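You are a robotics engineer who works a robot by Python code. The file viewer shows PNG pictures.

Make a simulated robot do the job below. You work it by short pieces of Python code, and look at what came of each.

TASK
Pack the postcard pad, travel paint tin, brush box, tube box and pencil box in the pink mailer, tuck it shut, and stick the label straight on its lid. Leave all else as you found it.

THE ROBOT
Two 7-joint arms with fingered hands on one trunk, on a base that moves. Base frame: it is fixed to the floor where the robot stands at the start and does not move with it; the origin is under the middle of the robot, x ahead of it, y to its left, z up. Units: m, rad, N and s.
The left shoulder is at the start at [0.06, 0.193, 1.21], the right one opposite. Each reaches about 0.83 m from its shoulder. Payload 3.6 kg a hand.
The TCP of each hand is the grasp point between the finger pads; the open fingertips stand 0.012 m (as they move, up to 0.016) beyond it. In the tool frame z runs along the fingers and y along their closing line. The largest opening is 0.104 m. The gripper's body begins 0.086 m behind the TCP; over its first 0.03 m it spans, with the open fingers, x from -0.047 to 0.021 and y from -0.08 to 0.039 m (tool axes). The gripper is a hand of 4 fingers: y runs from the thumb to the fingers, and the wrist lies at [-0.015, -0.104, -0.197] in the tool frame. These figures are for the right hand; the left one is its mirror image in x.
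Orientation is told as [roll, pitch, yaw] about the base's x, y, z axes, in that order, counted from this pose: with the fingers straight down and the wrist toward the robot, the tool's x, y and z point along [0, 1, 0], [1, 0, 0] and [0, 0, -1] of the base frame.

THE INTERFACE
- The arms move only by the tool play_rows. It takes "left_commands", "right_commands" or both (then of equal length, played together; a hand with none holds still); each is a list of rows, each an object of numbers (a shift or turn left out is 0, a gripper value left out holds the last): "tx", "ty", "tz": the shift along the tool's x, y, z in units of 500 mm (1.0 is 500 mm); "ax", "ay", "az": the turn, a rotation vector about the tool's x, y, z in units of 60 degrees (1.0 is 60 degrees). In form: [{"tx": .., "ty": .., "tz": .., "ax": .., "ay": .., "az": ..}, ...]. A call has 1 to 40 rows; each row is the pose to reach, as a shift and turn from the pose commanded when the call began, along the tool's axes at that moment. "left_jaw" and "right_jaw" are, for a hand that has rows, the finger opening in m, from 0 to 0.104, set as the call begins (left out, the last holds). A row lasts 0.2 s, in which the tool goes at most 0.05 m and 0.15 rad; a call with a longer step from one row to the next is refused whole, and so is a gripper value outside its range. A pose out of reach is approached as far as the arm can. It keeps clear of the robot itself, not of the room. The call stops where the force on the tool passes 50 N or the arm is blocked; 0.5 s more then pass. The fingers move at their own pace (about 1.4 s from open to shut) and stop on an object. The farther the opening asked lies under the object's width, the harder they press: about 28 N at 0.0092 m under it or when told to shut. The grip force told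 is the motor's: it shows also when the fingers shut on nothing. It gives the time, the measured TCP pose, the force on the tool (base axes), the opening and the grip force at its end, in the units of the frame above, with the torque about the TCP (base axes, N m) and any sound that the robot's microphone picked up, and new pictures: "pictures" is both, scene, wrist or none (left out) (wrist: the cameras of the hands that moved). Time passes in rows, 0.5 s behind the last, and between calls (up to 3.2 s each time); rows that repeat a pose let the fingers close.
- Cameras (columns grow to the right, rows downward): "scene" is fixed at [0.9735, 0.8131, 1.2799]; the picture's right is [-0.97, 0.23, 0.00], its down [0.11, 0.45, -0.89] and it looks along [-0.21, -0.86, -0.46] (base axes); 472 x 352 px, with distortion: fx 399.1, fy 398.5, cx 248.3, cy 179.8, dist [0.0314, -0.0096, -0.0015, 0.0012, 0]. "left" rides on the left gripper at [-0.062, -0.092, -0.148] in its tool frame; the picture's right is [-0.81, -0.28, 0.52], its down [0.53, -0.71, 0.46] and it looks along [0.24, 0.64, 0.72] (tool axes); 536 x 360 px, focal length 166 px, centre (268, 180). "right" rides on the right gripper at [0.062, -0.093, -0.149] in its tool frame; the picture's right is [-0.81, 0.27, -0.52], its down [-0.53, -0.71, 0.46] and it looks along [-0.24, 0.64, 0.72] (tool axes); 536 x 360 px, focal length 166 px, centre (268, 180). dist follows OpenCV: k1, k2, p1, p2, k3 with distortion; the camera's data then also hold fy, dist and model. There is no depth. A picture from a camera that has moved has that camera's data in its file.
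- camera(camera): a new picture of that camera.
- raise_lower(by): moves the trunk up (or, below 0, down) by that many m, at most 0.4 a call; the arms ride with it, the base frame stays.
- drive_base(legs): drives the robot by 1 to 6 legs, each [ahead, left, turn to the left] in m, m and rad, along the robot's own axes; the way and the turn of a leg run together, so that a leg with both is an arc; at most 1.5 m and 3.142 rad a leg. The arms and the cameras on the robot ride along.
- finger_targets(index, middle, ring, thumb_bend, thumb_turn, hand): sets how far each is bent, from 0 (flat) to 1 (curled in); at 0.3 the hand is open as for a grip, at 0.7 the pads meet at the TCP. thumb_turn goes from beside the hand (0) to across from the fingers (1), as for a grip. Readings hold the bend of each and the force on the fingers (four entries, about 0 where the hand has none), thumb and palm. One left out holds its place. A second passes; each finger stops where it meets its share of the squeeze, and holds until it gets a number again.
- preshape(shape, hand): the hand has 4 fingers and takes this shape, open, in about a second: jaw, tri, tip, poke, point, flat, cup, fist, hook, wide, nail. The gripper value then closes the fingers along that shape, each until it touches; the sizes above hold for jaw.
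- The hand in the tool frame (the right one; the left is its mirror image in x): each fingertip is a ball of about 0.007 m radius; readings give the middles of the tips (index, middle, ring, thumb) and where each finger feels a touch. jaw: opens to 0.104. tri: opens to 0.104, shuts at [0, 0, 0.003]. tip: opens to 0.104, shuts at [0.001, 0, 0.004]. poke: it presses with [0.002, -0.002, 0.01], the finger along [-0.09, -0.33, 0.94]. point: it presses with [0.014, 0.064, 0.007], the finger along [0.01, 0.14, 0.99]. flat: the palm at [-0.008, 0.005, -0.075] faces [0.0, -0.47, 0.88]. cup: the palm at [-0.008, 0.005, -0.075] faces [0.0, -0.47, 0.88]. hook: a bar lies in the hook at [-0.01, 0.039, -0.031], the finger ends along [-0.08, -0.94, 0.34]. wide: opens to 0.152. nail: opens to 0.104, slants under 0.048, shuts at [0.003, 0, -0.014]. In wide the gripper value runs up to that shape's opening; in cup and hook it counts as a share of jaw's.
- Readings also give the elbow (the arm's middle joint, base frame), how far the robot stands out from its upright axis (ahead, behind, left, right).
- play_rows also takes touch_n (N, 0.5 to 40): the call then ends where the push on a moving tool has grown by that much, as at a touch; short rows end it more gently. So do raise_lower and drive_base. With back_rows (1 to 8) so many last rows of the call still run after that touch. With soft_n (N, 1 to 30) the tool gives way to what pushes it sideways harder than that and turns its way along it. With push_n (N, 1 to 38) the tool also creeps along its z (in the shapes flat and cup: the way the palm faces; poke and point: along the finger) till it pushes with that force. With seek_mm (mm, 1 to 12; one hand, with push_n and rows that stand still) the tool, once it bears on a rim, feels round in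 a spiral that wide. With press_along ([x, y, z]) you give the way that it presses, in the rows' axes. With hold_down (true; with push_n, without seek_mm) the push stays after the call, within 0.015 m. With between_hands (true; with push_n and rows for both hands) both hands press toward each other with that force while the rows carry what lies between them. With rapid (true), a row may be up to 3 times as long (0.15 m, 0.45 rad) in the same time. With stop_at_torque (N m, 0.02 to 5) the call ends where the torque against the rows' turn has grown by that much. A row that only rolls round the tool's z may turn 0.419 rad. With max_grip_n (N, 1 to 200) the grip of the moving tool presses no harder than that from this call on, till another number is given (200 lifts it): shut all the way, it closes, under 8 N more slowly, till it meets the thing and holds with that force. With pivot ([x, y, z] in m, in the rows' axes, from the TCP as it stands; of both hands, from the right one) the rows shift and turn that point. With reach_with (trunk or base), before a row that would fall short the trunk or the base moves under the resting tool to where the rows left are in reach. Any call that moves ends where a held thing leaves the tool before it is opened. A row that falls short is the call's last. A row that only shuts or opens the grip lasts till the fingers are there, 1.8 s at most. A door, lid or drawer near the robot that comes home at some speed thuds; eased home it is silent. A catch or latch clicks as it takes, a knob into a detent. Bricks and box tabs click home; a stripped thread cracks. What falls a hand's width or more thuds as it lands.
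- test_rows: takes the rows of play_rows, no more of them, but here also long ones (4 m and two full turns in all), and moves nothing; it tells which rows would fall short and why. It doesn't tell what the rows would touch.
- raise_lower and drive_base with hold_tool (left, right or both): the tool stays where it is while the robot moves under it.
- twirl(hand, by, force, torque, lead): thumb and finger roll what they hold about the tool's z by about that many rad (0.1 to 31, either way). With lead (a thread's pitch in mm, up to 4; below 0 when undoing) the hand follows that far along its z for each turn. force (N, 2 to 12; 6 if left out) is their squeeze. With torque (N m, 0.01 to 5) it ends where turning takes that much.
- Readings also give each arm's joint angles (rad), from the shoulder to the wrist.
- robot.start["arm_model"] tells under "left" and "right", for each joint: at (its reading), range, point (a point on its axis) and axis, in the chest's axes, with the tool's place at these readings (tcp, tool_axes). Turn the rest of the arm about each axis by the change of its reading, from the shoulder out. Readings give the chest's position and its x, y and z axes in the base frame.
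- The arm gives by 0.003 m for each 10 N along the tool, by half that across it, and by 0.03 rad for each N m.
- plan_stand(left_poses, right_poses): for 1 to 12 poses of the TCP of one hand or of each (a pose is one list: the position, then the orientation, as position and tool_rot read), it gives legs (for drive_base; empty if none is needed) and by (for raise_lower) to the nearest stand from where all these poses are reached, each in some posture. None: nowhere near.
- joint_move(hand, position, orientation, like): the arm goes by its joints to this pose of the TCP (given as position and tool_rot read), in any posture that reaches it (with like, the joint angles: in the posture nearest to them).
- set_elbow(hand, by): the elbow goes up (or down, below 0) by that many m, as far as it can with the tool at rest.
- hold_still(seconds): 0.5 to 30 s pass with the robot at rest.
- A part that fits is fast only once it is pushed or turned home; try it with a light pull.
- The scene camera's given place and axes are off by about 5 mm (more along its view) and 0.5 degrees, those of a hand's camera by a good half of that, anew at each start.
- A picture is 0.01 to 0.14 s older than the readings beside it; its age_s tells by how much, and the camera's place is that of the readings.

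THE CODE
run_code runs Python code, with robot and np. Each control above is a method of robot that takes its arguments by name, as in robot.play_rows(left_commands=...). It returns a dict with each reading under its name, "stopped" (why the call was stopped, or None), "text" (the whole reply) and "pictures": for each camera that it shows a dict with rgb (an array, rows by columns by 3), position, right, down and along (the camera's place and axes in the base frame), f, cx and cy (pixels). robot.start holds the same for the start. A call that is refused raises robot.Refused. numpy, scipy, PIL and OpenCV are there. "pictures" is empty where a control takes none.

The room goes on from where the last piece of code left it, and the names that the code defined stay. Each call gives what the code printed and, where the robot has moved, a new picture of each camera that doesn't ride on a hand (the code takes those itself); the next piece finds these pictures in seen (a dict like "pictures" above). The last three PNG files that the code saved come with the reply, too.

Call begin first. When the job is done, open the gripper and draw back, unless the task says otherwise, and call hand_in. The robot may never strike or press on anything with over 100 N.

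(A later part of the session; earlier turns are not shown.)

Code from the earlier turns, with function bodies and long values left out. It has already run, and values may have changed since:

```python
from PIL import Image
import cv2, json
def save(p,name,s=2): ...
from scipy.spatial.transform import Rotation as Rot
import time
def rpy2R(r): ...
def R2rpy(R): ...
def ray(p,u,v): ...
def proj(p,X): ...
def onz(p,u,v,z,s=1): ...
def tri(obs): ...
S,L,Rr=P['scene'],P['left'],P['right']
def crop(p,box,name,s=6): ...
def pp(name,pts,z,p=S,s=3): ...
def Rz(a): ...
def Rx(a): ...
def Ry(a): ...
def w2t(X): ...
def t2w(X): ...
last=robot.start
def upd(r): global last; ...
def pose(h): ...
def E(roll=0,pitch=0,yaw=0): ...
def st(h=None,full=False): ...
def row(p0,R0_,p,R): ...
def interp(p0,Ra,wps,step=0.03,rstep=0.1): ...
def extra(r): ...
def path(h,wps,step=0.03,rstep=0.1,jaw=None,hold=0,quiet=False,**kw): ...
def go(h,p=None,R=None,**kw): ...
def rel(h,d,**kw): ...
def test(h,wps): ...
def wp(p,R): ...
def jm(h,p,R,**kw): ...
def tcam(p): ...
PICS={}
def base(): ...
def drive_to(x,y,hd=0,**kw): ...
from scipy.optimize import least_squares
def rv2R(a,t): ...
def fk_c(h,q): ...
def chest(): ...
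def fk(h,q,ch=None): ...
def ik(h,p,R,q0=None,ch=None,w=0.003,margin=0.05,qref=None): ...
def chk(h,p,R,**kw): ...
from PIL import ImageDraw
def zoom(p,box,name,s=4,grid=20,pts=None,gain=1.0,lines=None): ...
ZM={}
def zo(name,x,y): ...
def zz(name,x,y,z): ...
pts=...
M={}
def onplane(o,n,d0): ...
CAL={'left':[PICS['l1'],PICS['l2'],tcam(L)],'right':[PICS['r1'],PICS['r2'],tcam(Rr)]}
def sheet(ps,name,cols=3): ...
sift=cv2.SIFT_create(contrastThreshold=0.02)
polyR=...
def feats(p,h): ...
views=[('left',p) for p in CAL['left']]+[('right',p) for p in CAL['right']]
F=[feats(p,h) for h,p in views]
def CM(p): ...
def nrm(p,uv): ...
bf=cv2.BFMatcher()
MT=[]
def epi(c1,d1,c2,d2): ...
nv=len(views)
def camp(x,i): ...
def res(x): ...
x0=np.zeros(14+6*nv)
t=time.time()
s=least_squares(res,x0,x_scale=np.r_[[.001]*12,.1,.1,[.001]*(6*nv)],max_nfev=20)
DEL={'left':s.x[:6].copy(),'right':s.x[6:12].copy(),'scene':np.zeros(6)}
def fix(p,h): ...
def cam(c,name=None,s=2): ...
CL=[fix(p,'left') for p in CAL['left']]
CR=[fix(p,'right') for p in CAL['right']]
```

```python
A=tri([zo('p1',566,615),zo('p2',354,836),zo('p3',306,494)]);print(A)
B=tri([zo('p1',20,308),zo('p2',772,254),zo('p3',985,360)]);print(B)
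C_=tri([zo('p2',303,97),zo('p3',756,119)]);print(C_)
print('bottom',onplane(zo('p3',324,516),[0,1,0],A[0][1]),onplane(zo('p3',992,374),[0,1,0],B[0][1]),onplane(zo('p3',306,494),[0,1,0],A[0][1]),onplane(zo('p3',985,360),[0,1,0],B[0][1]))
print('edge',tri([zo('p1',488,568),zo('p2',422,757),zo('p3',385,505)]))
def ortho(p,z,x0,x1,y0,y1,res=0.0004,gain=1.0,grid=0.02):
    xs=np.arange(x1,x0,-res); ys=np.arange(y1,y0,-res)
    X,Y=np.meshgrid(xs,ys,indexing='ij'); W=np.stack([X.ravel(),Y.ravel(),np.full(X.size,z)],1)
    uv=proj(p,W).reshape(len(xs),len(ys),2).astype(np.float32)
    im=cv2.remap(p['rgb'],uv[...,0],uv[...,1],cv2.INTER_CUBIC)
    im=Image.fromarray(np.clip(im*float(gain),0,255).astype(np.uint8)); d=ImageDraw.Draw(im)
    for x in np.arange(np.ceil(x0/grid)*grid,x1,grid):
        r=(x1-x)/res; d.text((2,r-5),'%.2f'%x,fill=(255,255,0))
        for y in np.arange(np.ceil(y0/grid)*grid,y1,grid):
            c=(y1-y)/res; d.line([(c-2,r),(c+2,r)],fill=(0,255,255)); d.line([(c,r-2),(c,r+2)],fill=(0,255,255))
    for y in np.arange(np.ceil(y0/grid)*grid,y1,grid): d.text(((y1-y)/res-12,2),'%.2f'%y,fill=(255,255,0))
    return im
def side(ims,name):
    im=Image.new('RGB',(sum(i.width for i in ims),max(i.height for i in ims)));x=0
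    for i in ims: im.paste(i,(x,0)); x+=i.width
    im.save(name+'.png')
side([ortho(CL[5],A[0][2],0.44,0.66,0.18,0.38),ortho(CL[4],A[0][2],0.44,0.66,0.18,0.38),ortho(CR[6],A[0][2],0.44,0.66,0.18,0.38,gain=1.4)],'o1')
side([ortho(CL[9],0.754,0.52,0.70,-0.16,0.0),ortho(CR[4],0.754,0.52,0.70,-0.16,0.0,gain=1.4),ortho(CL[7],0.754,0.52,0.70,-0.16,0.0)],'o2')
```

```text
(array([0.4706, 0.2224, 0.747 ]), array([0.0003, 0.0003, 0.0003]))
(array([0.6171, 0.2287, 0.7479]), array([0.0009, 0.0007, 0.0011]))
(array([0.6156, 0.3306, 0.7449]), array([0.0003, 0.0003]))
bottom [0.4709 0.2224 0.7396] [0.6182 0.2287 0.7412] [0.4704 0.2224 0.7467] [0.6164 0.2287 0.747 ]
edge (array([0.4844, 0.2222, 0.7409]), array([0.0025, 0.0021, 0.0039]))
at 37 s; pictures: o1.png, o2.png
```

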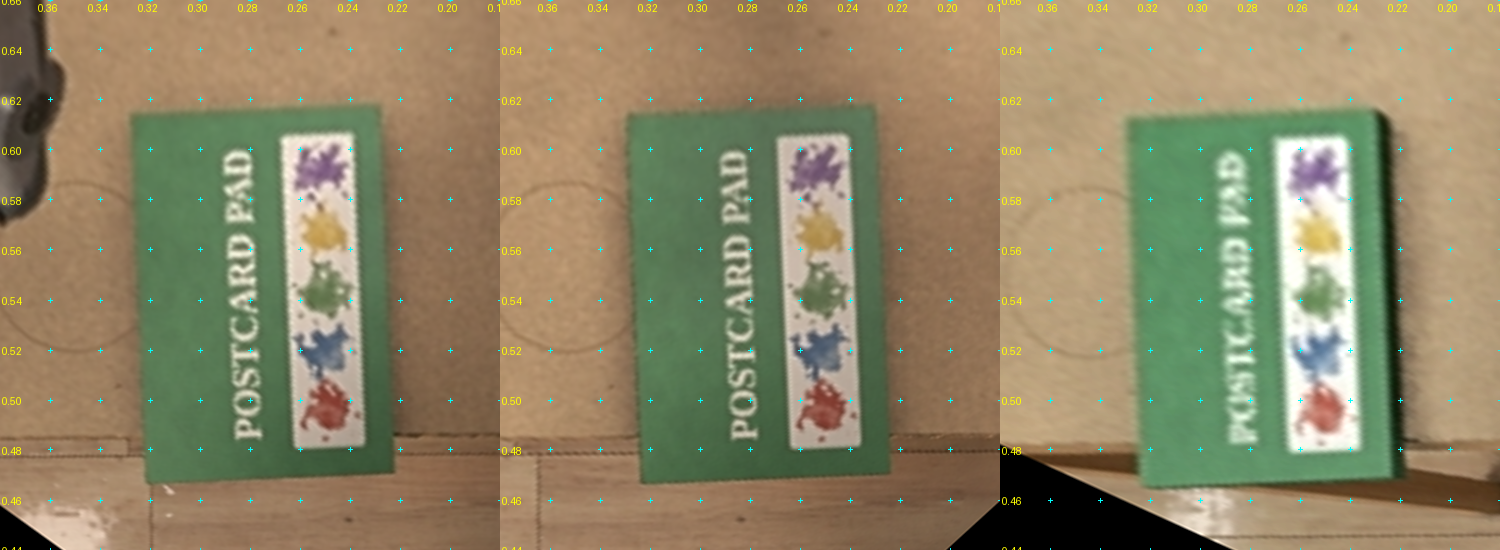

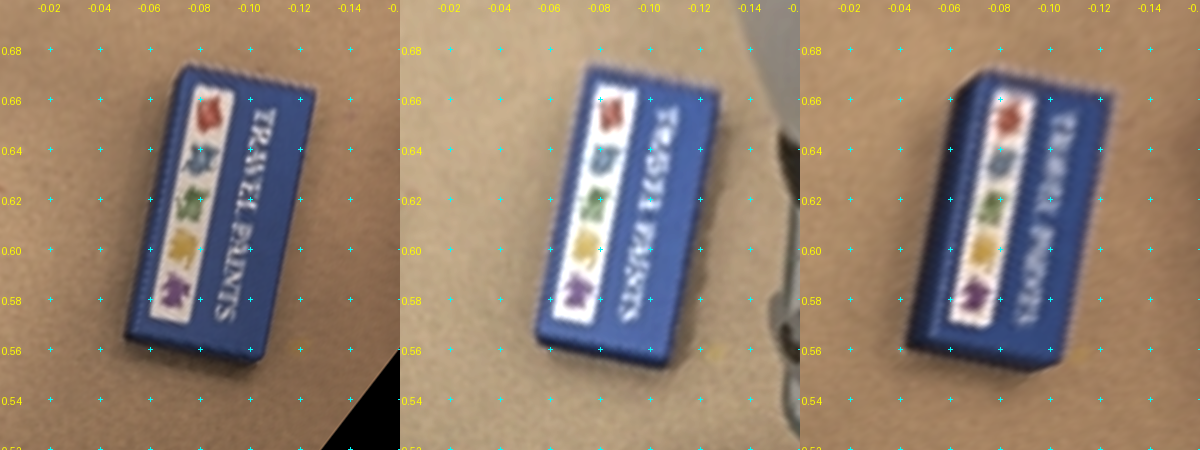

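```python
def extra(r):
    t=r['text'].split('\n')
    keys=('clock','left_','right_','trunk travel','robot x','stands out','chest ','left joints allow','right joints allow')
    x=[l for l in t if l.strip() and not l.startswith(keys)]
    if x: print('  >>',' | '.join(x))
def grip(h,jaw,n=1,quiet=False,**kw):
    r=upd(robot.play_rows(**{h+'_commands':[{}]*n,h+'_jaw':jaw},**kw)); extra(r)
    if not quiet: st(h); print('   tips',last[h+'_fingertips'])
    return r
def shape(h,sname):
    r=upd(robot.preshape(shape=sname,hand=h)); extra(r); print(sname,last[h+'_opening'],last[h+'_fingertips']); return r
ZT=0.740
print('feet',onz(CR[0],50,685,0.04,2),onz(CR[0],175,715,0.04,2))
go('right',[0.42,-0.1,0.92],E(0,0,0))
shape('right','wide')
ims=[]
for j in [0.125,0.11,0.10]:
    grip('right',j); ims.append(cam('scene')); ims.append(cam('left'))
crop(ims[0],(300,40,440,180),'a.png',6);crop(ims[4],(300,40,440,180),'b.png',6);save(ims[5],'c.png')
for b in [(0,0),(0.12,0.2),(0.12,0.35),(0.18,0.35)]:
    c,C=chest(); ch=(c+np.array([b[0],b[1],0]),C); print(b)
    chk('right',[0.5425,0.276,0.751],E(0,0,92),ch=ch)
for b in [(0,0),(0.1,-0.05),(0.15,-0.05),(0.15,0.0)]:
    c,C=chest(); ch=(c+np.array([b[0],b[1],0]),C); print(b)
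    chk('right',[0.624,-0.325,0.755],E(0,0,0),ch=ch)
    chk('right',[0.624,-0.325,0.88],E(0,0,0),ch=ch)
    chk('right',[0.6145,-0.09,0.752],E(0,0,80),ch=ch)
```

```text
feet [0.0934 0.1105 0.04  ] [ 0.0965 -0.0935  0.04  ]
right p [ 0.4201 -0.0984  0.92  ] rpy [-0.2 -0.1 -0.3] F [-0.   0.5 -0.1] M [-0.01 -0.02  0.  ] open 0.1037 gf 0.1 ff [0.0, 0.0, 0.1, 0.0, 0.0, 0.1]
wide 0.1505 [[0.0064, 0.0816, -0.0132], [-0.0109, 0.082, -0.0122], [-0.0283, 0.0818, -0.0143], [0.0012, -0.0827, -0.0138]]
right p [ 0.42   -0.0982  0.9202] rpy [-0.1 -0.1 -0.1] F [0.1 1.2 0.4] M [0.01 0.03 0.01] open 0.1241 gf 0.1 ff [0.0, 0.1, 0.0, 0.1, 0.0, 0.0]
   tips [[0.0055, 0.0681, -0.0027], [-0.0106, 0.069, -0.0021], [-0.0284, 0.0694, -0.0056], [0.0002, -0.0694, -0.0041]]
right p [ 0.42   -0.0982  0.9202] rpy [-0.1 -0.1 -0.1] F [-0.4  0.   0.3] M [-0.01 -0.03  0.04] open 0.1121 gf 0.0 ff [0.0, 0.1, 0.1, 0.1, 0.0, 0.0]
   tips [[0.0056, 0.0607, 0.0011], [-0.0112, 0.0625, 0.002], [-0.027, 0.0623, -0.0004], [-0.0007, -0.0597, 0.0006]]
right p [ 0.42   -0.0982  0.9202] rpy [-0.1 -0.1 -0.1] F [-0.1  0.   0. ] M [ 0.   -0.03  0.  ] open 0.0964 gf 0.0 ff [0.1, 0.1, 0.0, 0.1, 0.1, 0.0]
   tips [[0.0062, 0.0526, 0.0048], [-0.0111, 0.057, 0.0034], [-0.0272, 0.0578, -0.0005], [-0.0004, -0.0584, 0.0024]]
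(0, 0)
right [0.542 0.276 0.751] [ 0.  0. 92.] q [ 1.46 -0.35 -1.53  0.43  1.73 -0.64 -1.08] err 0.043 0.169 elbow [ 0.306 -0.055  1.067]
(0.12, 0.2)
right [0.542 0.276 0.751] [ 0.  0. 92.] q [ 0.93  0.18 -0.84  1.45  0.96 -1.23 -0.87] err 0.000 0.001 elbow [ 0.35  -0.025  0.946]
(0.12, 0.35)
right [0.542 0.276 0.751] [ 0.  0. 92.] q [ 0.78  0.46 -0.58  1.6   1.13 -1.35 -1.1 ] err 0.000 0.001 elbow [0.306 0.036 0.948]
(0.18, 0.35)
right [0.542 0.276 0.751] [ 0.  0. 92.] q [ 0.66  0.59 -0.66  1.83  1.13 -1.25 -0.98] err 0.000 0.001 elbow [ 0.329 -0.001  0.953]
(0, 0)
right [ 0.624 -0.325  0.755] [0. 0. 0.] q [ 1.03  0.6  -0.55  1.08  0.67 -0.82  0.17] err 0.000 0.001 elbow [ 0.235 -0.355  1.004]
right [ 0.624 -0.325  0.88 ] [0. 0. 0.] q [ 1.09  0.7  -0.43  1.39  0.68 -1.17  0.23] err 0.000 0.001 elbow [ 0.237 -0.381  1.03 ]
right [ 0.614 -0.09   0.752] [ 0.  0. 80.] q [ 1.42  0.05 -0.27  0.29  0.94 -1.19 -1.59] err 0.002 0.012 elbow [ 0.339 -0.197  1.063]
(0.1, -0.05)
right [ 0.624 -0.325  0.755] [0. 0. 0.] q [ 0.72  0.79 -0.59  1.65  0.47 -0.93  0.6 ] err 0.000 0.000 elbow [ 0.256 -0.451  0.995]
right [ 0.624 -0.325  0.88 ] [0. 0. 0.] q [ 0.79  0.84 -0.4   1.92  0.61 -1.28  0.55] err 0.000 0.000 elbow [ 0.267 -0.467  1.017]
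right [ 0.614 -0.09   0.752] [ 0.  0. 80.] q [ 0.98  0.27 -0.58  1.25  1.04 -1.25 -1.03] err 0.000 0.001 elbow [ 0.344 -0.307  0.963]
(0.15, -0.05)
right [ 0.624 -0.325  0.755] [0. 0. 0.] q [ 0.58  0.9  -0.58  1.83  0.4  -0.92  0.74] err 0.000 0.000 elbow [ 0.27  -0.476  1.009]
right [ 0.624 -0.325  0.88 ] [0. 0. 0.] q [ 0.61  0.94 -0.32  2.11  0.61 -1.28  0.65] err 0.000 0.000 elbow [ 0.277 -0.489  1.027]
right [ 0.614 -0.09   0.752] [ 0.  0. 80.] q [ 0.87  0.38 -0.65  1.51  1.04 -1.22 -0.89] err 0.000 0.001 elbow [ 0.361 -0.341  0.951]
(0.15, 0.0)
right [ 0.624 -0.325  0.755] [0. 0. 0.] q [ 0.55  0.99 -0.54  1.76  0.53 -0.8   0.67] err 0.000 0.001 elbow [ 0.262 -0.445  1.031]
right [ 0.624 -0.325  0.88 ] [0. 0. 0.] q [ 0.48  0.96 -0.12  2.04  0.7  -1.22  0.48] err 0.000 0.001 elbow [ 0.254 -0.445  1.029]
right [ 0.614 -0.09   0.752] [ 0.  0. 80.] q [ 0.82  0.45 -0.55  1.52  1.1  -1.26 -0.99] err 0.000 0.001 elbow [ 0.347 -0.313  0.953]
at 44 s; pictures: scene, a.png, b.png, c.png
```

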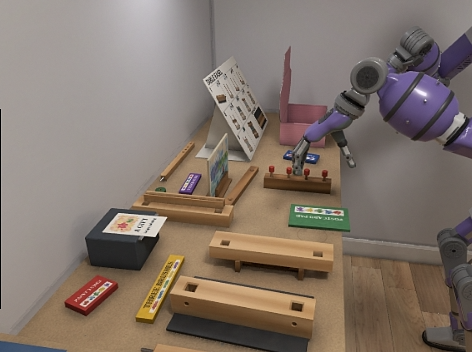

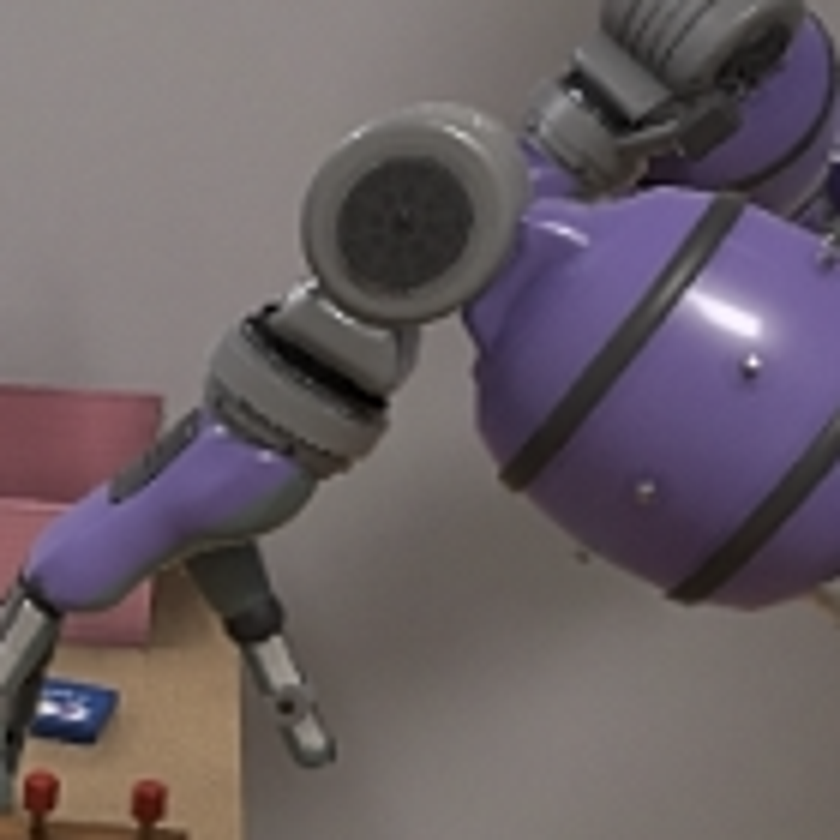

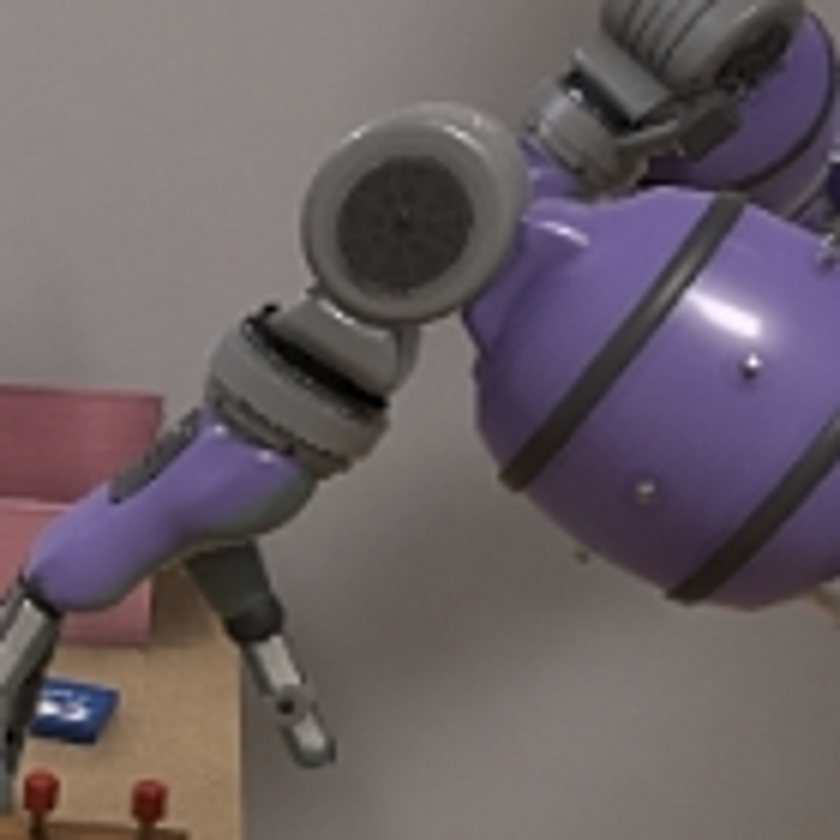

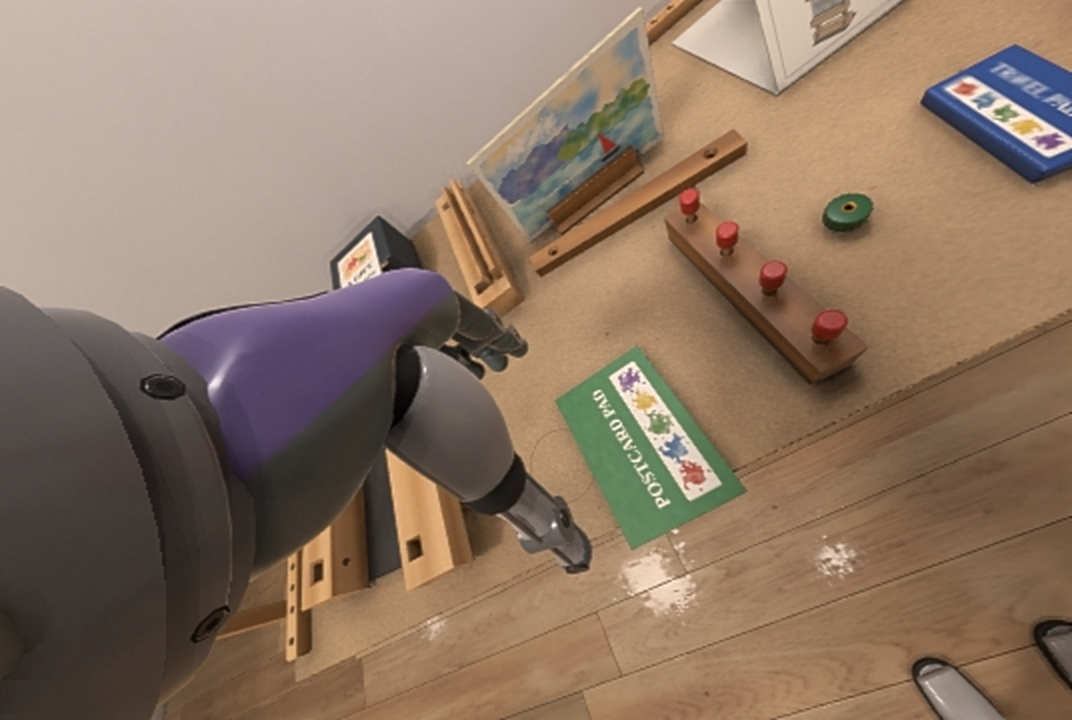

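```python
go('left',[0.42,0.30,0.97],E(-10,-10,-10))
grip('right',0.122)
drive_to(0.13,0.28,0)
PAD=np.array([0.5425,0.276]); 
test('right',[([0.5425,0.276,0.88],E(0,0,92.1)),([0.5425,0.276,0.75],None)])
```

```text
left p [0.4218 0.3006 0.968 ] rpy [ -9.7 -10.1 -10.3] F [-0.7  1.2 -0.3] M [ 0.    0.01 -0.03] open 0.1035 gf 0.0 ff [0.1, 0.1, 0.0, 0.1, 0.0, 0.1]
right p [ 0.4201 -0.0981  0.9202] rpy [-0.1 -0.1 -0.1] F [ 0.1 -0.  -0.3] M [-0.02  0.01  0.01] open 0.1225 gf 0.0 ff [0.1, 0.0, 0.0, 0.0, 0.0, 0.0]
   tips [[0.0062, 0.0685, -0.0036], [-0.0106, 0.0681, -0.0012], [-0.0273, 0.0674, -0.0052], [0.0006, -0.0678, -0.0027]]
left p [0.5544 0.5772 0.9678] rpy [ -9.7  -9.9 -10.6] F [0.1 0.8 0.8] M [0. 0. 0.] open 0.1035 gf 0.0 ff [0.0, 0.0, 0.0, 0.0, 0.0, 0.0]
   q [0.325, 0.693, 0.41, 2.278, 1.019, -1.408, 0.117] elbow [0.193 0.682 0.977] tips [[-0.0063, 0.0585, 0.0037], [0.011, 0.0592, 0.004], [0.0282, 0.0598, -0.0004], [0.0001, -0.0592, 0.0021]] bend [0.3, 0.3, 0.3, 0.3, 0.97]
right p [0.5494 0.1771 0.9205] rpy [-0.1 -0.2 -0.5] F [-0.6  0.1 -0.7] M [ 0.   -0.01  0.  ] open 0.1225 gf 0.2 ff [0.0, 0.0, 0.0, 0.0, 0.1, 0.0]
   q [0.873, 0.543, -0.716, 2.375, 0.258, -1.85, 0.92] elbow [ 0.336 -0.058  0.968] tips [[0.0062, 0.0685, -0.0036], [-0.0106, 0.0681, -0.0012], [-0.0273, 0.0674, -0.0052], [0.0, -0.0677, -0.0034]] bend [0.25, 0.25, 0.24, 0.0, 0.99]
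base [0.1283 0.2767] -0.02259363159923416 trunk [-0.44, 0.096] chest [0.1734 0.2796 1.2176] out [0.501, 0.26, 0.472, 0.412]
every row is in reach
right fingertips at the last pose, as now bent (base frame): [[0.629, 0.092, 0.753], [0.645, 0.086, 0.751], [0.659, 0.08, 0.755], [0.583, -0.036, 0.753]]
at 51 s; pictures: scene
```

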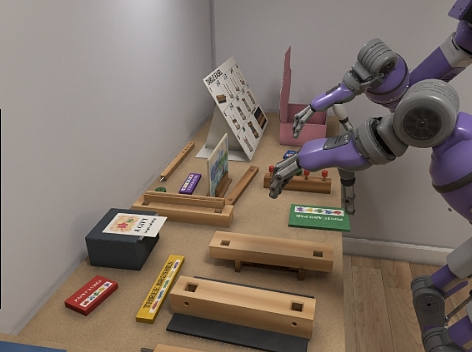

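```python
go('right',[0.5425,0.276,0.88],E(0,0,92.1))
go('right',[0.5425,0.276,0.79]); st('right',True)
p=cam('right','r'); q=cam('left','l')
side([ortho(p,0.747,0.44,0.66,0.18,0.38,gain=1.4),ortho(q,0.747,0.44,0.66,0.18,0.38)],'o1')
```

```text
right p [0.5433 0.2791 0.8792] rpy [-0.1 -0.1 92.2] F [-0.5  1.3 -0.1] M [-0.    0.01  0.  ] open 0.1225 gf 0.0 ff [0.0, 0.0, 0.1, 0.0, 0.0, 0.0]
right p [0.5422 0.2738 0.7916] rpy [ 0.2 -0.1 92.1] F [-0.   0.5 -0.5] M [ 0.01 -0.02  0.02] open 0.1225 gf 0.0 ff [0.0, 0.0, 0.1, 0.0, 0.1, 0.0]
right p [0.5422 0.2738 0.7916] rpy [ 0.2 -0.1 92.1] F [-0.   0.5 -0.5] M [ 0.01 -0.02  0.02] open 0.1225 gf 0.0 ff [0.0, 0.0, 0.1, 0.0, 0.1, 0.0]
   q [1.016, 0.51, -0.955, 1.716, 1.204, -1.183, -0.78] elbow [ 0.366 -0.043  0.981] tips [[0.0062, 0.0685, -0.0036], [-0.0106, 0.0681, -0.0012], [-0.0273, 0.0674, -0.0052], [0.0, -0.0677, -0.0034]] bend [0.25, 0.25, 0.24, 0.0, 0.99]
base [0.1283 0.2769] -0.02259363159923416 trunk [-0.44, 0.096] chest [0.1734 0.2796 1.2176] out [0.499, 0.26, 0.472, 0.4]
at 55 s; pictures: scene, r.png, l.png, o1.png
```

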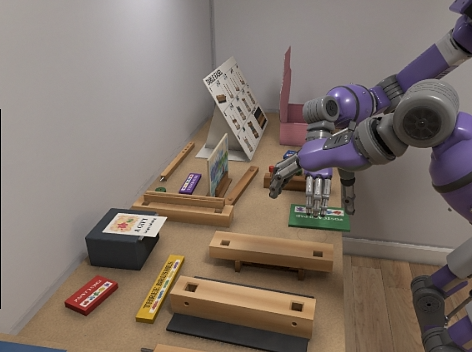

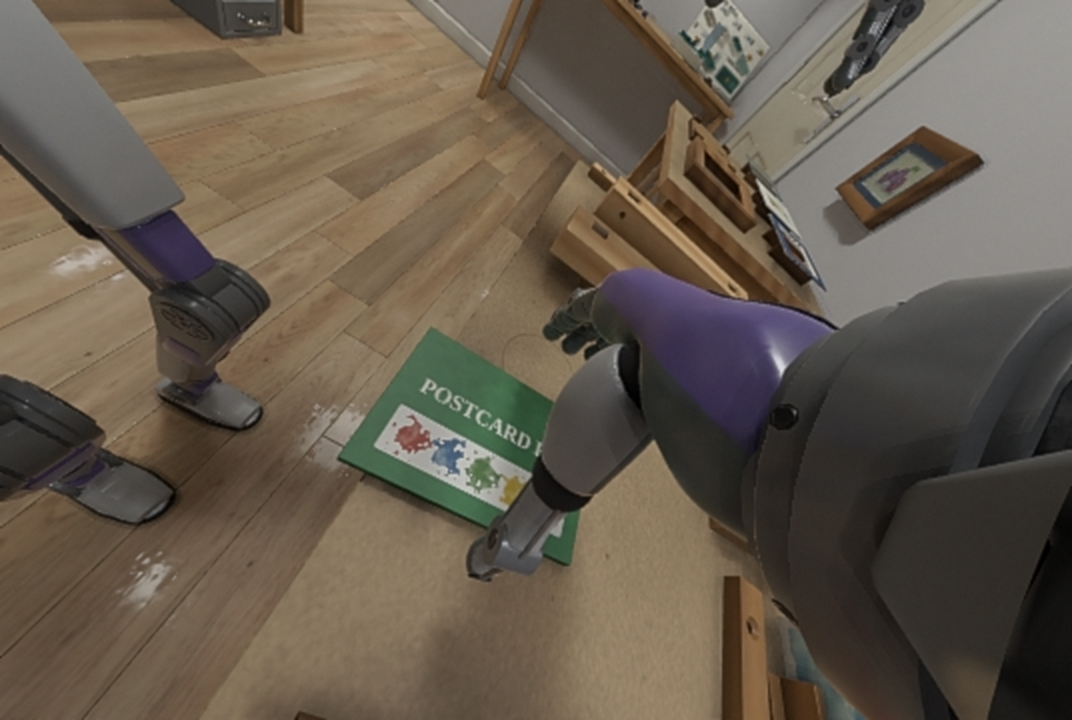

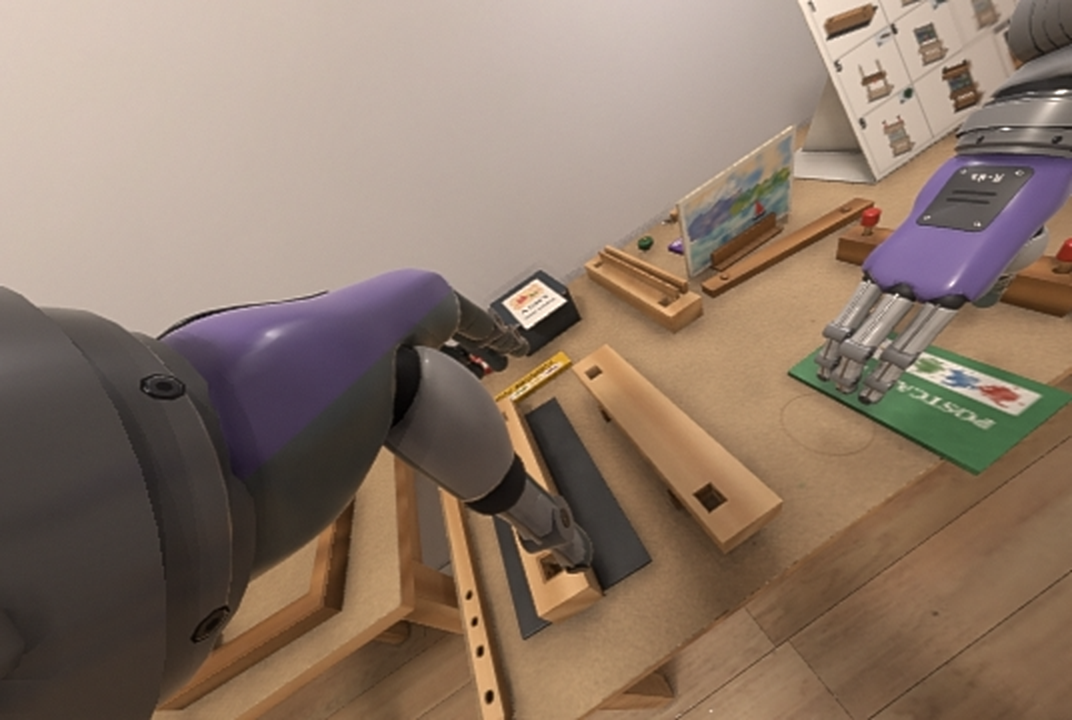

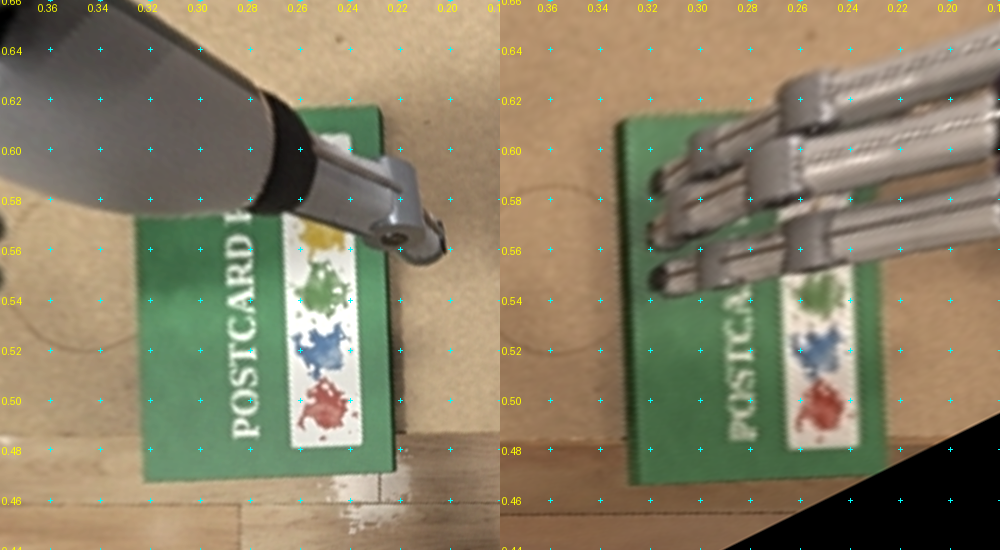

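```python
CMD={}
def cmd(h):
    p,R=pose(h)
    if h in CMD:
        a,A=CMD[h]
        if np.linalg.norm(a-p)<0.007 and Rot.from_matrix(A.T@R).magnitude()<0.04: return a,A
    return p,R
def setcmd(h,r,tgt,special=False):
    p,R=pose(h)
    if r['stopped'] or special: CMD.pop(h,None); return
    a,A=tgt
    if np.linalg.norm(last[h+'_force'])<2.5:
        a=a+0.4*(p-a); A=A@Rot.from_rotvec(0.4*Rot.from_matrix(A.T@R).as_rotvec()).as_matrix()
    CMD[h]=(a,A)
def path(h,wps,step=0.03,rstep=0.1,jaw=None,hold=1,quiet=False,**kw):
    p0,Ra=cmd(h); seq=interp(p0,Ra,wps,step,rstep); seq+= [seq[-1]]*hold
    while seq:
        p0,Ra=cmd(h); ch,seq=seq[:40],seq[40:]
        a={h+'_commands':[row(p0,Ra,*s) for s in ch]}
        if jaw is not None: a[h+'_jaw']=jaw
        r=upd(robot.play_rows(**a,**kw)); extra(r)
        setcmd(h,r,ch[-1],special=('push_n' in kw or 'soft_n' in kw))
        if r['stopped']: break
    if not quiet: st(h)
    return r
def rel(h,d,**kw): return go(h,cmd(h)[0]+np.array(d),None,**kw)
def tips(h):
    p,R=pose(h); return p+np.array(last[h+'_fingertips'])@R.T
go('right',[0.5425,0.2758,0.765],E(0,0,92.1),jaw=0.113,hold=2)
print(tips('right'))
go('right',[0.5425,0.2758,0.742],step=0.002,touch_n=2.5)
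print(tips('right'))
p=cam('right','r'); q=cam('left'); zoom(q,(380,120,536,250),'l',6)
```

```text
right p [0.5417 0.2751 0.7643] rpy [ 0.2  0.  92.1] F [ 0.3 -0.1 -0.2] M [-0.02 -0.01  0.01] open 0.1136 gf 0.1 ff [0.0, 0.0, 0.0, 0.0, 0.1, 0.0]
[[0.5334 0.3345 0.7618]
 [0.5511 0.3368 0.762 ]
 [0.5658 0.3402 0.7655]
 [0.5444 0.2162 0.7634]]
  >> stopped in row 9 (right hand): the force on the tool changed by as much as was asked; the commanded pose now lies on the row's line, as far along as the tool got
right p [0.5427 0.2752 0.7531] rpy [ 0.   0.2 92. ] F [0.  0.4 1.4] M [-0.13 -0.02  0.02] open 0.113 gf 0.0 ff [0.0, 0.0, 0.0, 0.0, 2.3, 0.0]
STOPPED stopped in row 9 (right hand): the force on the tool changed by as much as was asked; the commanded pose now lies on the row's line, as far along as the tool got
[[0.5349 0.3376 0.7523]
 [0.551  0.3387 0.7512]
 [0.5669 0.3403 0.7542]
 [0.5447 0.2101 0.7549]]
at 59 s; pictures: scene, r.png, l.png
```

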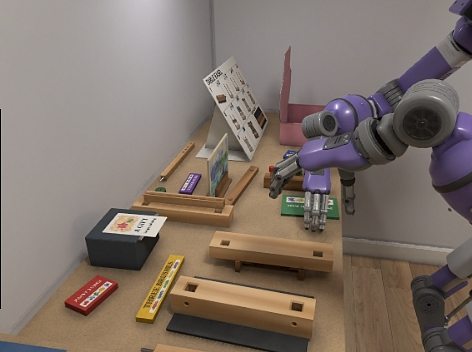

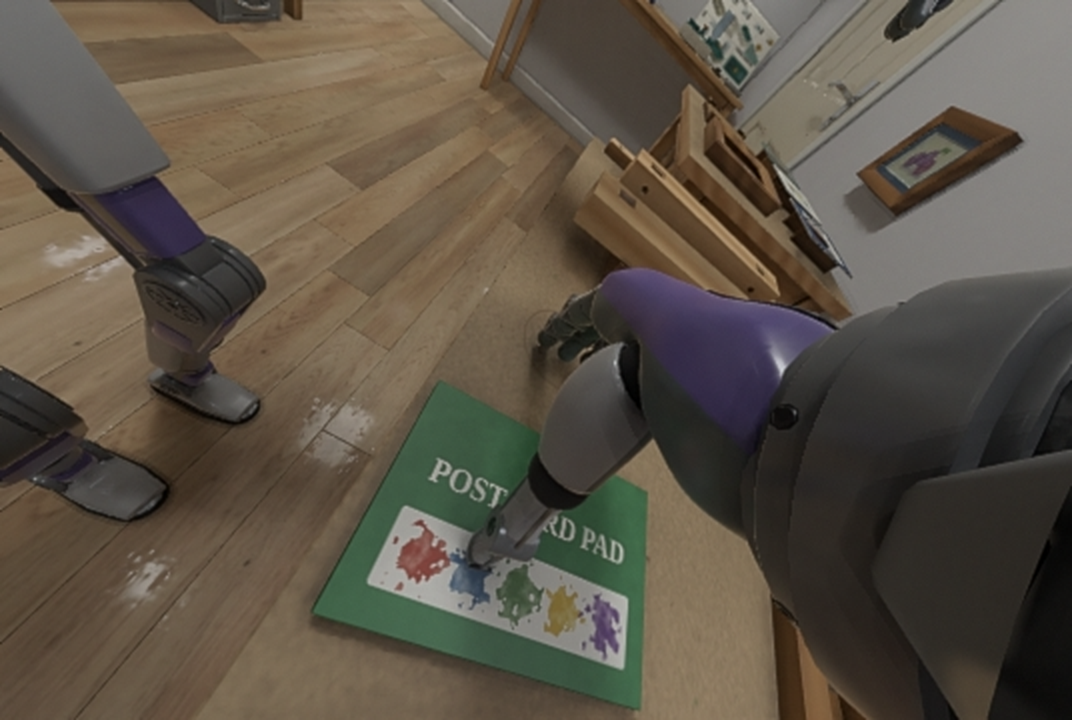

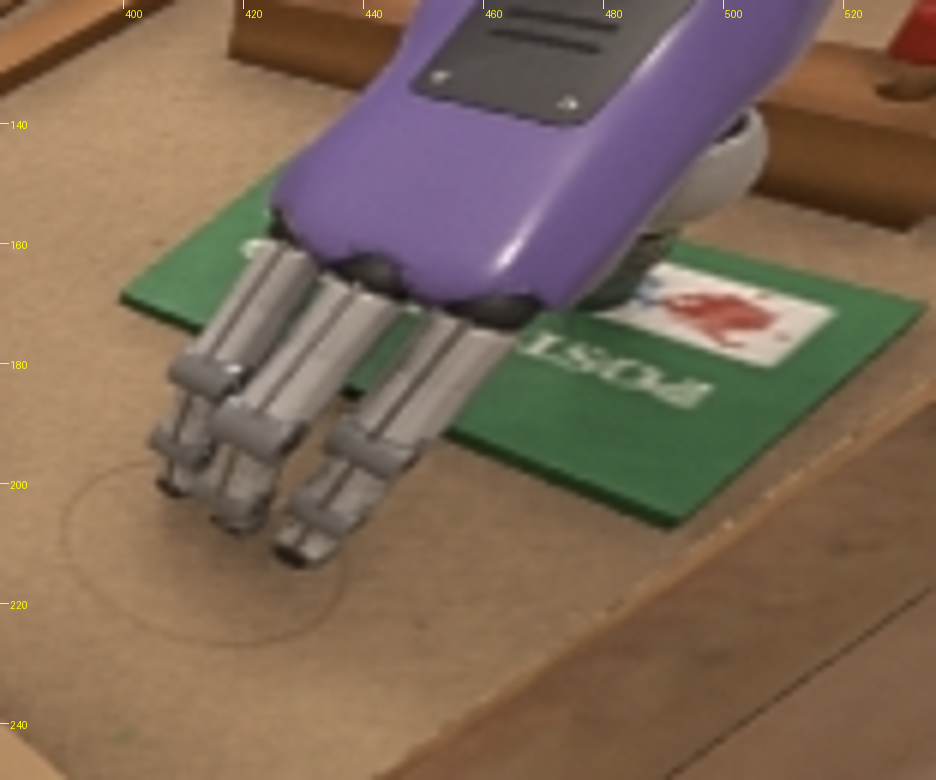

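```python
go('right',[0.5425,0.2758,0.80],step=0.01)
p=cam('right','r'); q=cam('left')
side([ortho(p,0.747,0.46,0.70,0.13,0.35,gain=1.4),ortho(q,0.747,0.46,0.70,0.13,0.35)],'o1')
print(last['text'])
```

```text
right p [0.5412 0.2761 0.8002] rpy [ 0.1  0.1 92.1] F [ 0.5  0.1 -0.7] M [ 0.   -0.01  0.02] open 0.1147 gf 0.1 ff [0.0, 0.1, 0.1, 0.0, 0.0, 0.1]
clock: 60.1
left_position: [0.7438, 0.2954, 0.9679]
left_tool_rot: [-0.17, -0.173, -0.613]
left_force: [0.1, -0.2, 0.2]
left_moment: [-0.05, 0.01, 0.03]
left_opening: 0.1035
left_finger_force: 0.1
left_shape: jaw
left_bend: [0.3, 0.3, 0.3, 0.3, 0.97]
left_finger forces: [0.0, 0.0, 0.1, 0.0, 0.0, 0.0]
left_fingertips: [[-0.0063, 0.0585, 0.0037], [0.011, 0.0592, 0.004], [0.0282, 0.0598, -0.0004], [0.0001, -0.0592, 0.0021]]
left_joint angles: [0.325, 0.693, 0.41, 2.278, 1.019, -1.408, 0.117]
left_elbow: [0.4585, 0.541, 0.9773]
right_position: [0.607, 0.0268, 0.8002]
right_tool_rot: [0.002, 0.001, 1.179]
right_force: [0.5, -0.1, -0.7]
right_moment: [0.0, -0.01, 0.02]
right_opening: 0.1147
right_finger_force: 0.1
right_shape: wide
right_bend: [0.29, 0.28, 0.27, 0.19, 0.97]
right_finger forces: [0.0, 0.1, 0.1, 0.0, 0.0, 0.1]
right_fingertips: [[0.0056, 0.0626, 0.0006], [-0.0105, 0.0631, 0.0017], [-0.0264, 0.0642, -0.0013], [0.0014, -0.0636, -0.0018]]
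right_joint angles: [1.023, 0.506, -0.948, 1.733, 1.199, -1.201, -0.759]
right_elbow: [0.3128, -0.1884, 0.9831]
right joints allow a turn about the tool's z of: [2.793, -2.793]
trunk travel left (down, up): [-0.44, 0.096]
robot x, y, heading: [0.2316, 0.1987, -0.428]
stands out: [0.499, 0.26, 0.472, 0.399]
chest position: [0.2737, 0.1825, 1.2176]
chest axes: [[0.8294, -0.3754, -0.4138], [0.4124, 0.911, 0.0], [0.3769, -0.1706, 0.9104]]
at 60 s; pictures: scene, r.png, o1.png
```

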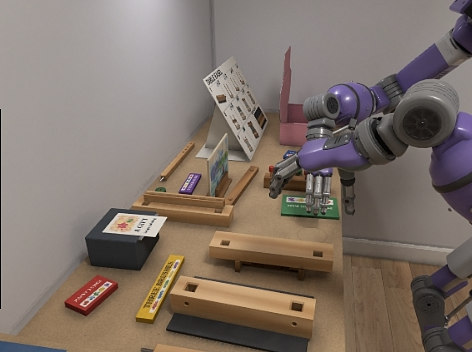

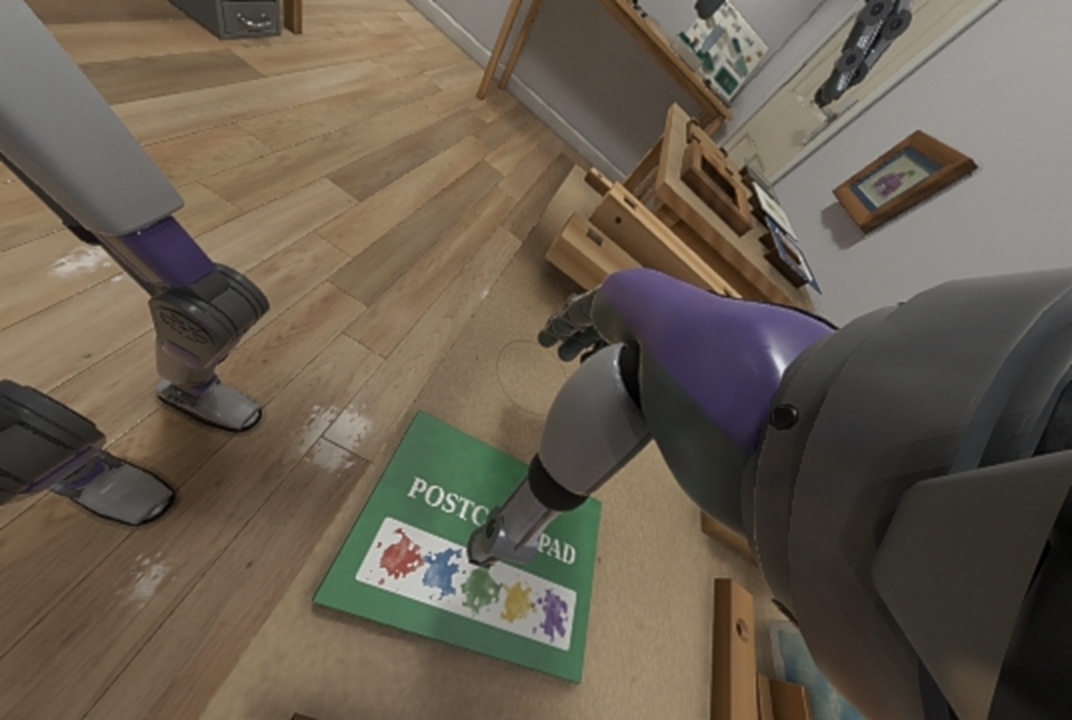

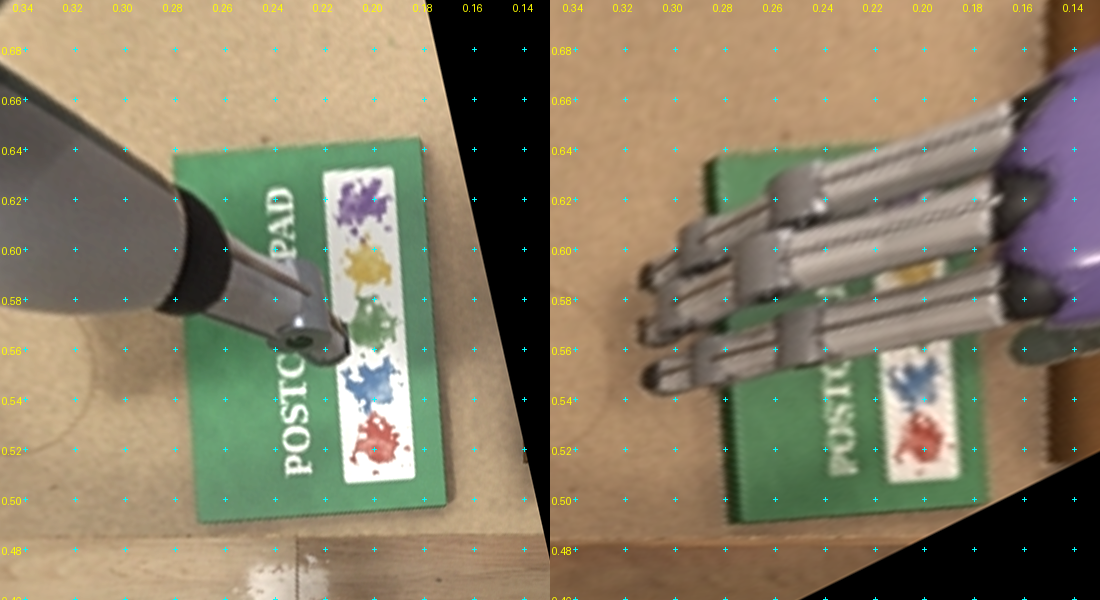

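```python
go('right',[0.568,0.2265,0.79],E(0,0,93.9))
go('right',[0.568,0.2265,0.766],step=0.006,touch_n=3)
p=cam('right','r'); q=cam('left')
side([ortho(p,0.747,0.46,0.70,0.13,0.35,gain=1.4),ortho(q,0.747,0.46,0.70,0.13,0.35)],'o1'); print(tips('right'))
```

```text
right p [0.5692 0.2254 0.7896] rpy [ 0.1 -0.1 93.9] F [ 0.2 -0.2  0.6] M [0.   0.   0.02] open 0.1147 gf 0.1 ff [0.0, 0.0, 0.0, 0.0, 0.0, 0.1]
right p [0.5679 0.2274 0.7666] rpy [ 0.1 -0.1 93.9] F [0.5 0.4 0.1] M [-0.01 -0.04  0.03] open 0.1147 gf 0.1 ff [0.0, 0.1, 0.0, 0.1, 0.0, 0.0]
[[0.558  0.2895 0.7661]
 [0.5741 0.2911 0.765 ]
 [0.5899 0.2933 0.7679]
 [0.5709 0.1638 0.7683]]
at 62 s; pictures: scene, r.png, o1.png
```

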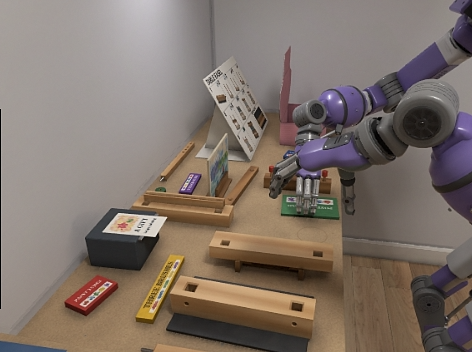

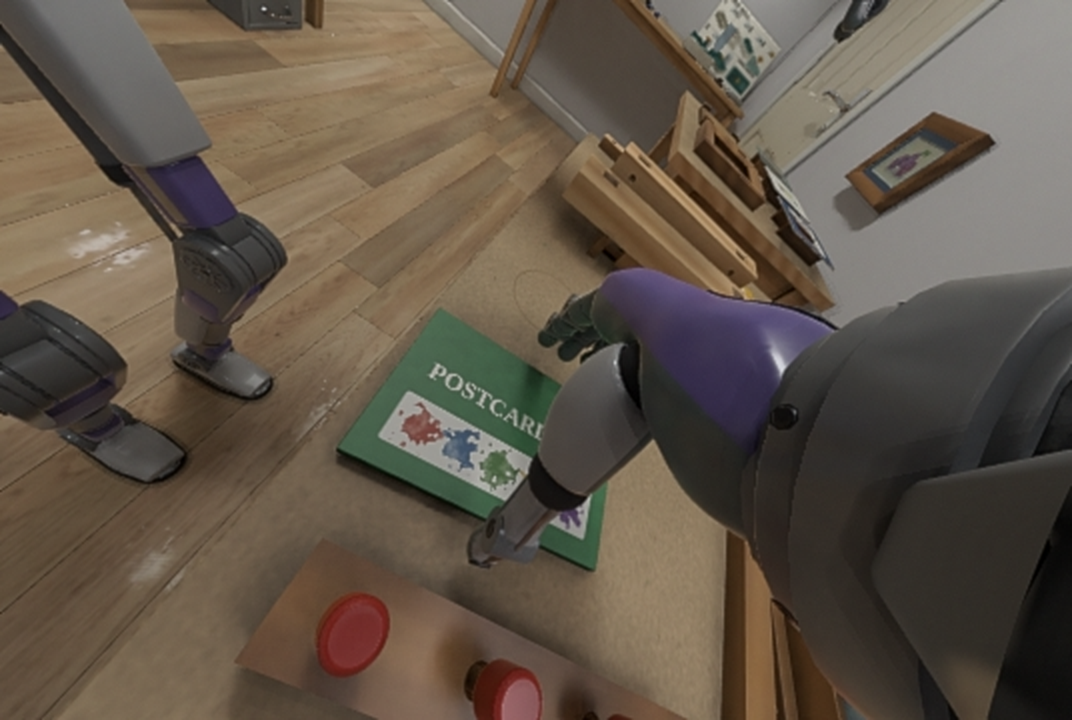

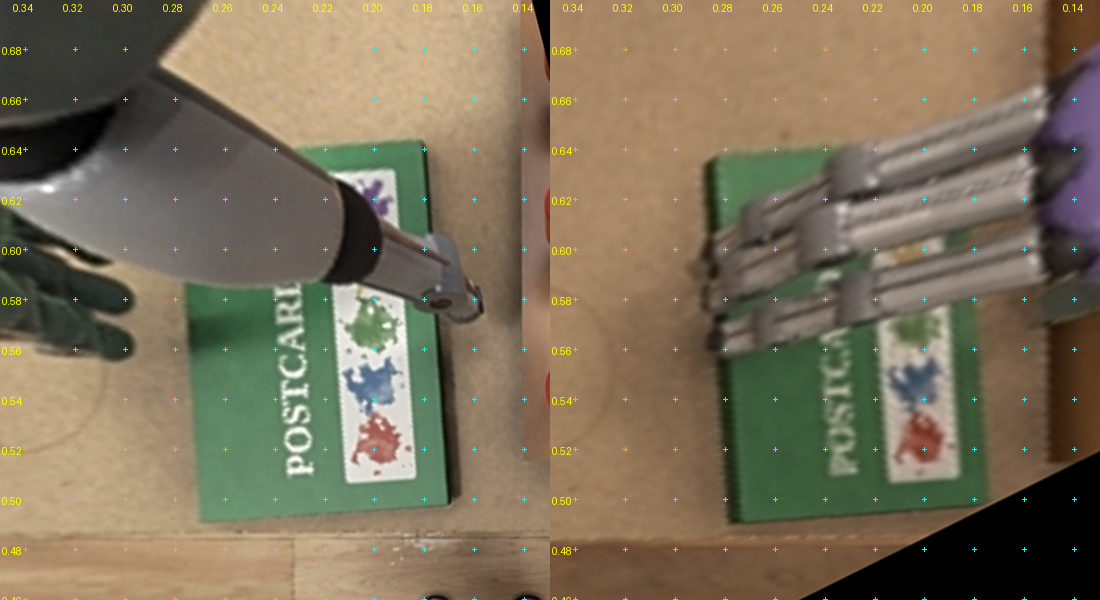

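```python
go('right',[0.568,0.2265,0.742],step=0.002,touch_n=2.5)
print(tips('right'))
grip('right',0.085,n=8,push_n=3,max_grip_n=14); CMD.clear()
print(tips('right'))
p=cam('right','r'); q=cam('left'); zoom(q,(380,90,536,220),'l',6)
```

```text
>> stopped in row 11 (right hand): the force on the tool changed by as much as was asked; the commanded pose now lies on the row's line, as far along as the tool got
right p [0.5677 0.227  0.7493] rpy [ 0.1 -0.1 93.9] F [0.4 0.1 1.1] M [ 0.03 -0.02 -0.03] open 0.1148 gf 0.1 ff [0.0, 0.5, 0.0, 0.1, 0.0, 0.1]
STOPPED stopped in row 11 (right hand): the force on the tool changed by as much as was asked; the commanded pose now lies on the row's line, as far along as the tool got
[[0.5578 0.289  0.7488]
 [0.5748 0.2913 0.7484]
 [0.5896 0.2928 0.7507]
 [0.5707 0.1634 0.751 ]]
right p [0.5679 0.2273 0.7517] rpy [-0.1 -0.2 93.9] F [0.4 1.4 2.1] M [ 0.12 -0.02  0.01] open 0.0939 gf 14.2 ff [8.4, 5.6, 1.5, 0.0, 12.7, 0.0]
   tips [[0.0061, 0.0546, 0.0049], [-0.011, 0.0552, 0.004], [-0.0266, 0.0547, 0.0008], [0.0001, -0.0549, 0.0029]]
[[0.5581 0.2813 0.747 ]
 [0.5751 0.2831 0.7479]
 [0.5907 0.2837 0.7512]
 [0.5716 0.1725 0.7486]]
at 67 s; pictures: scene, r.png, l.png
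```

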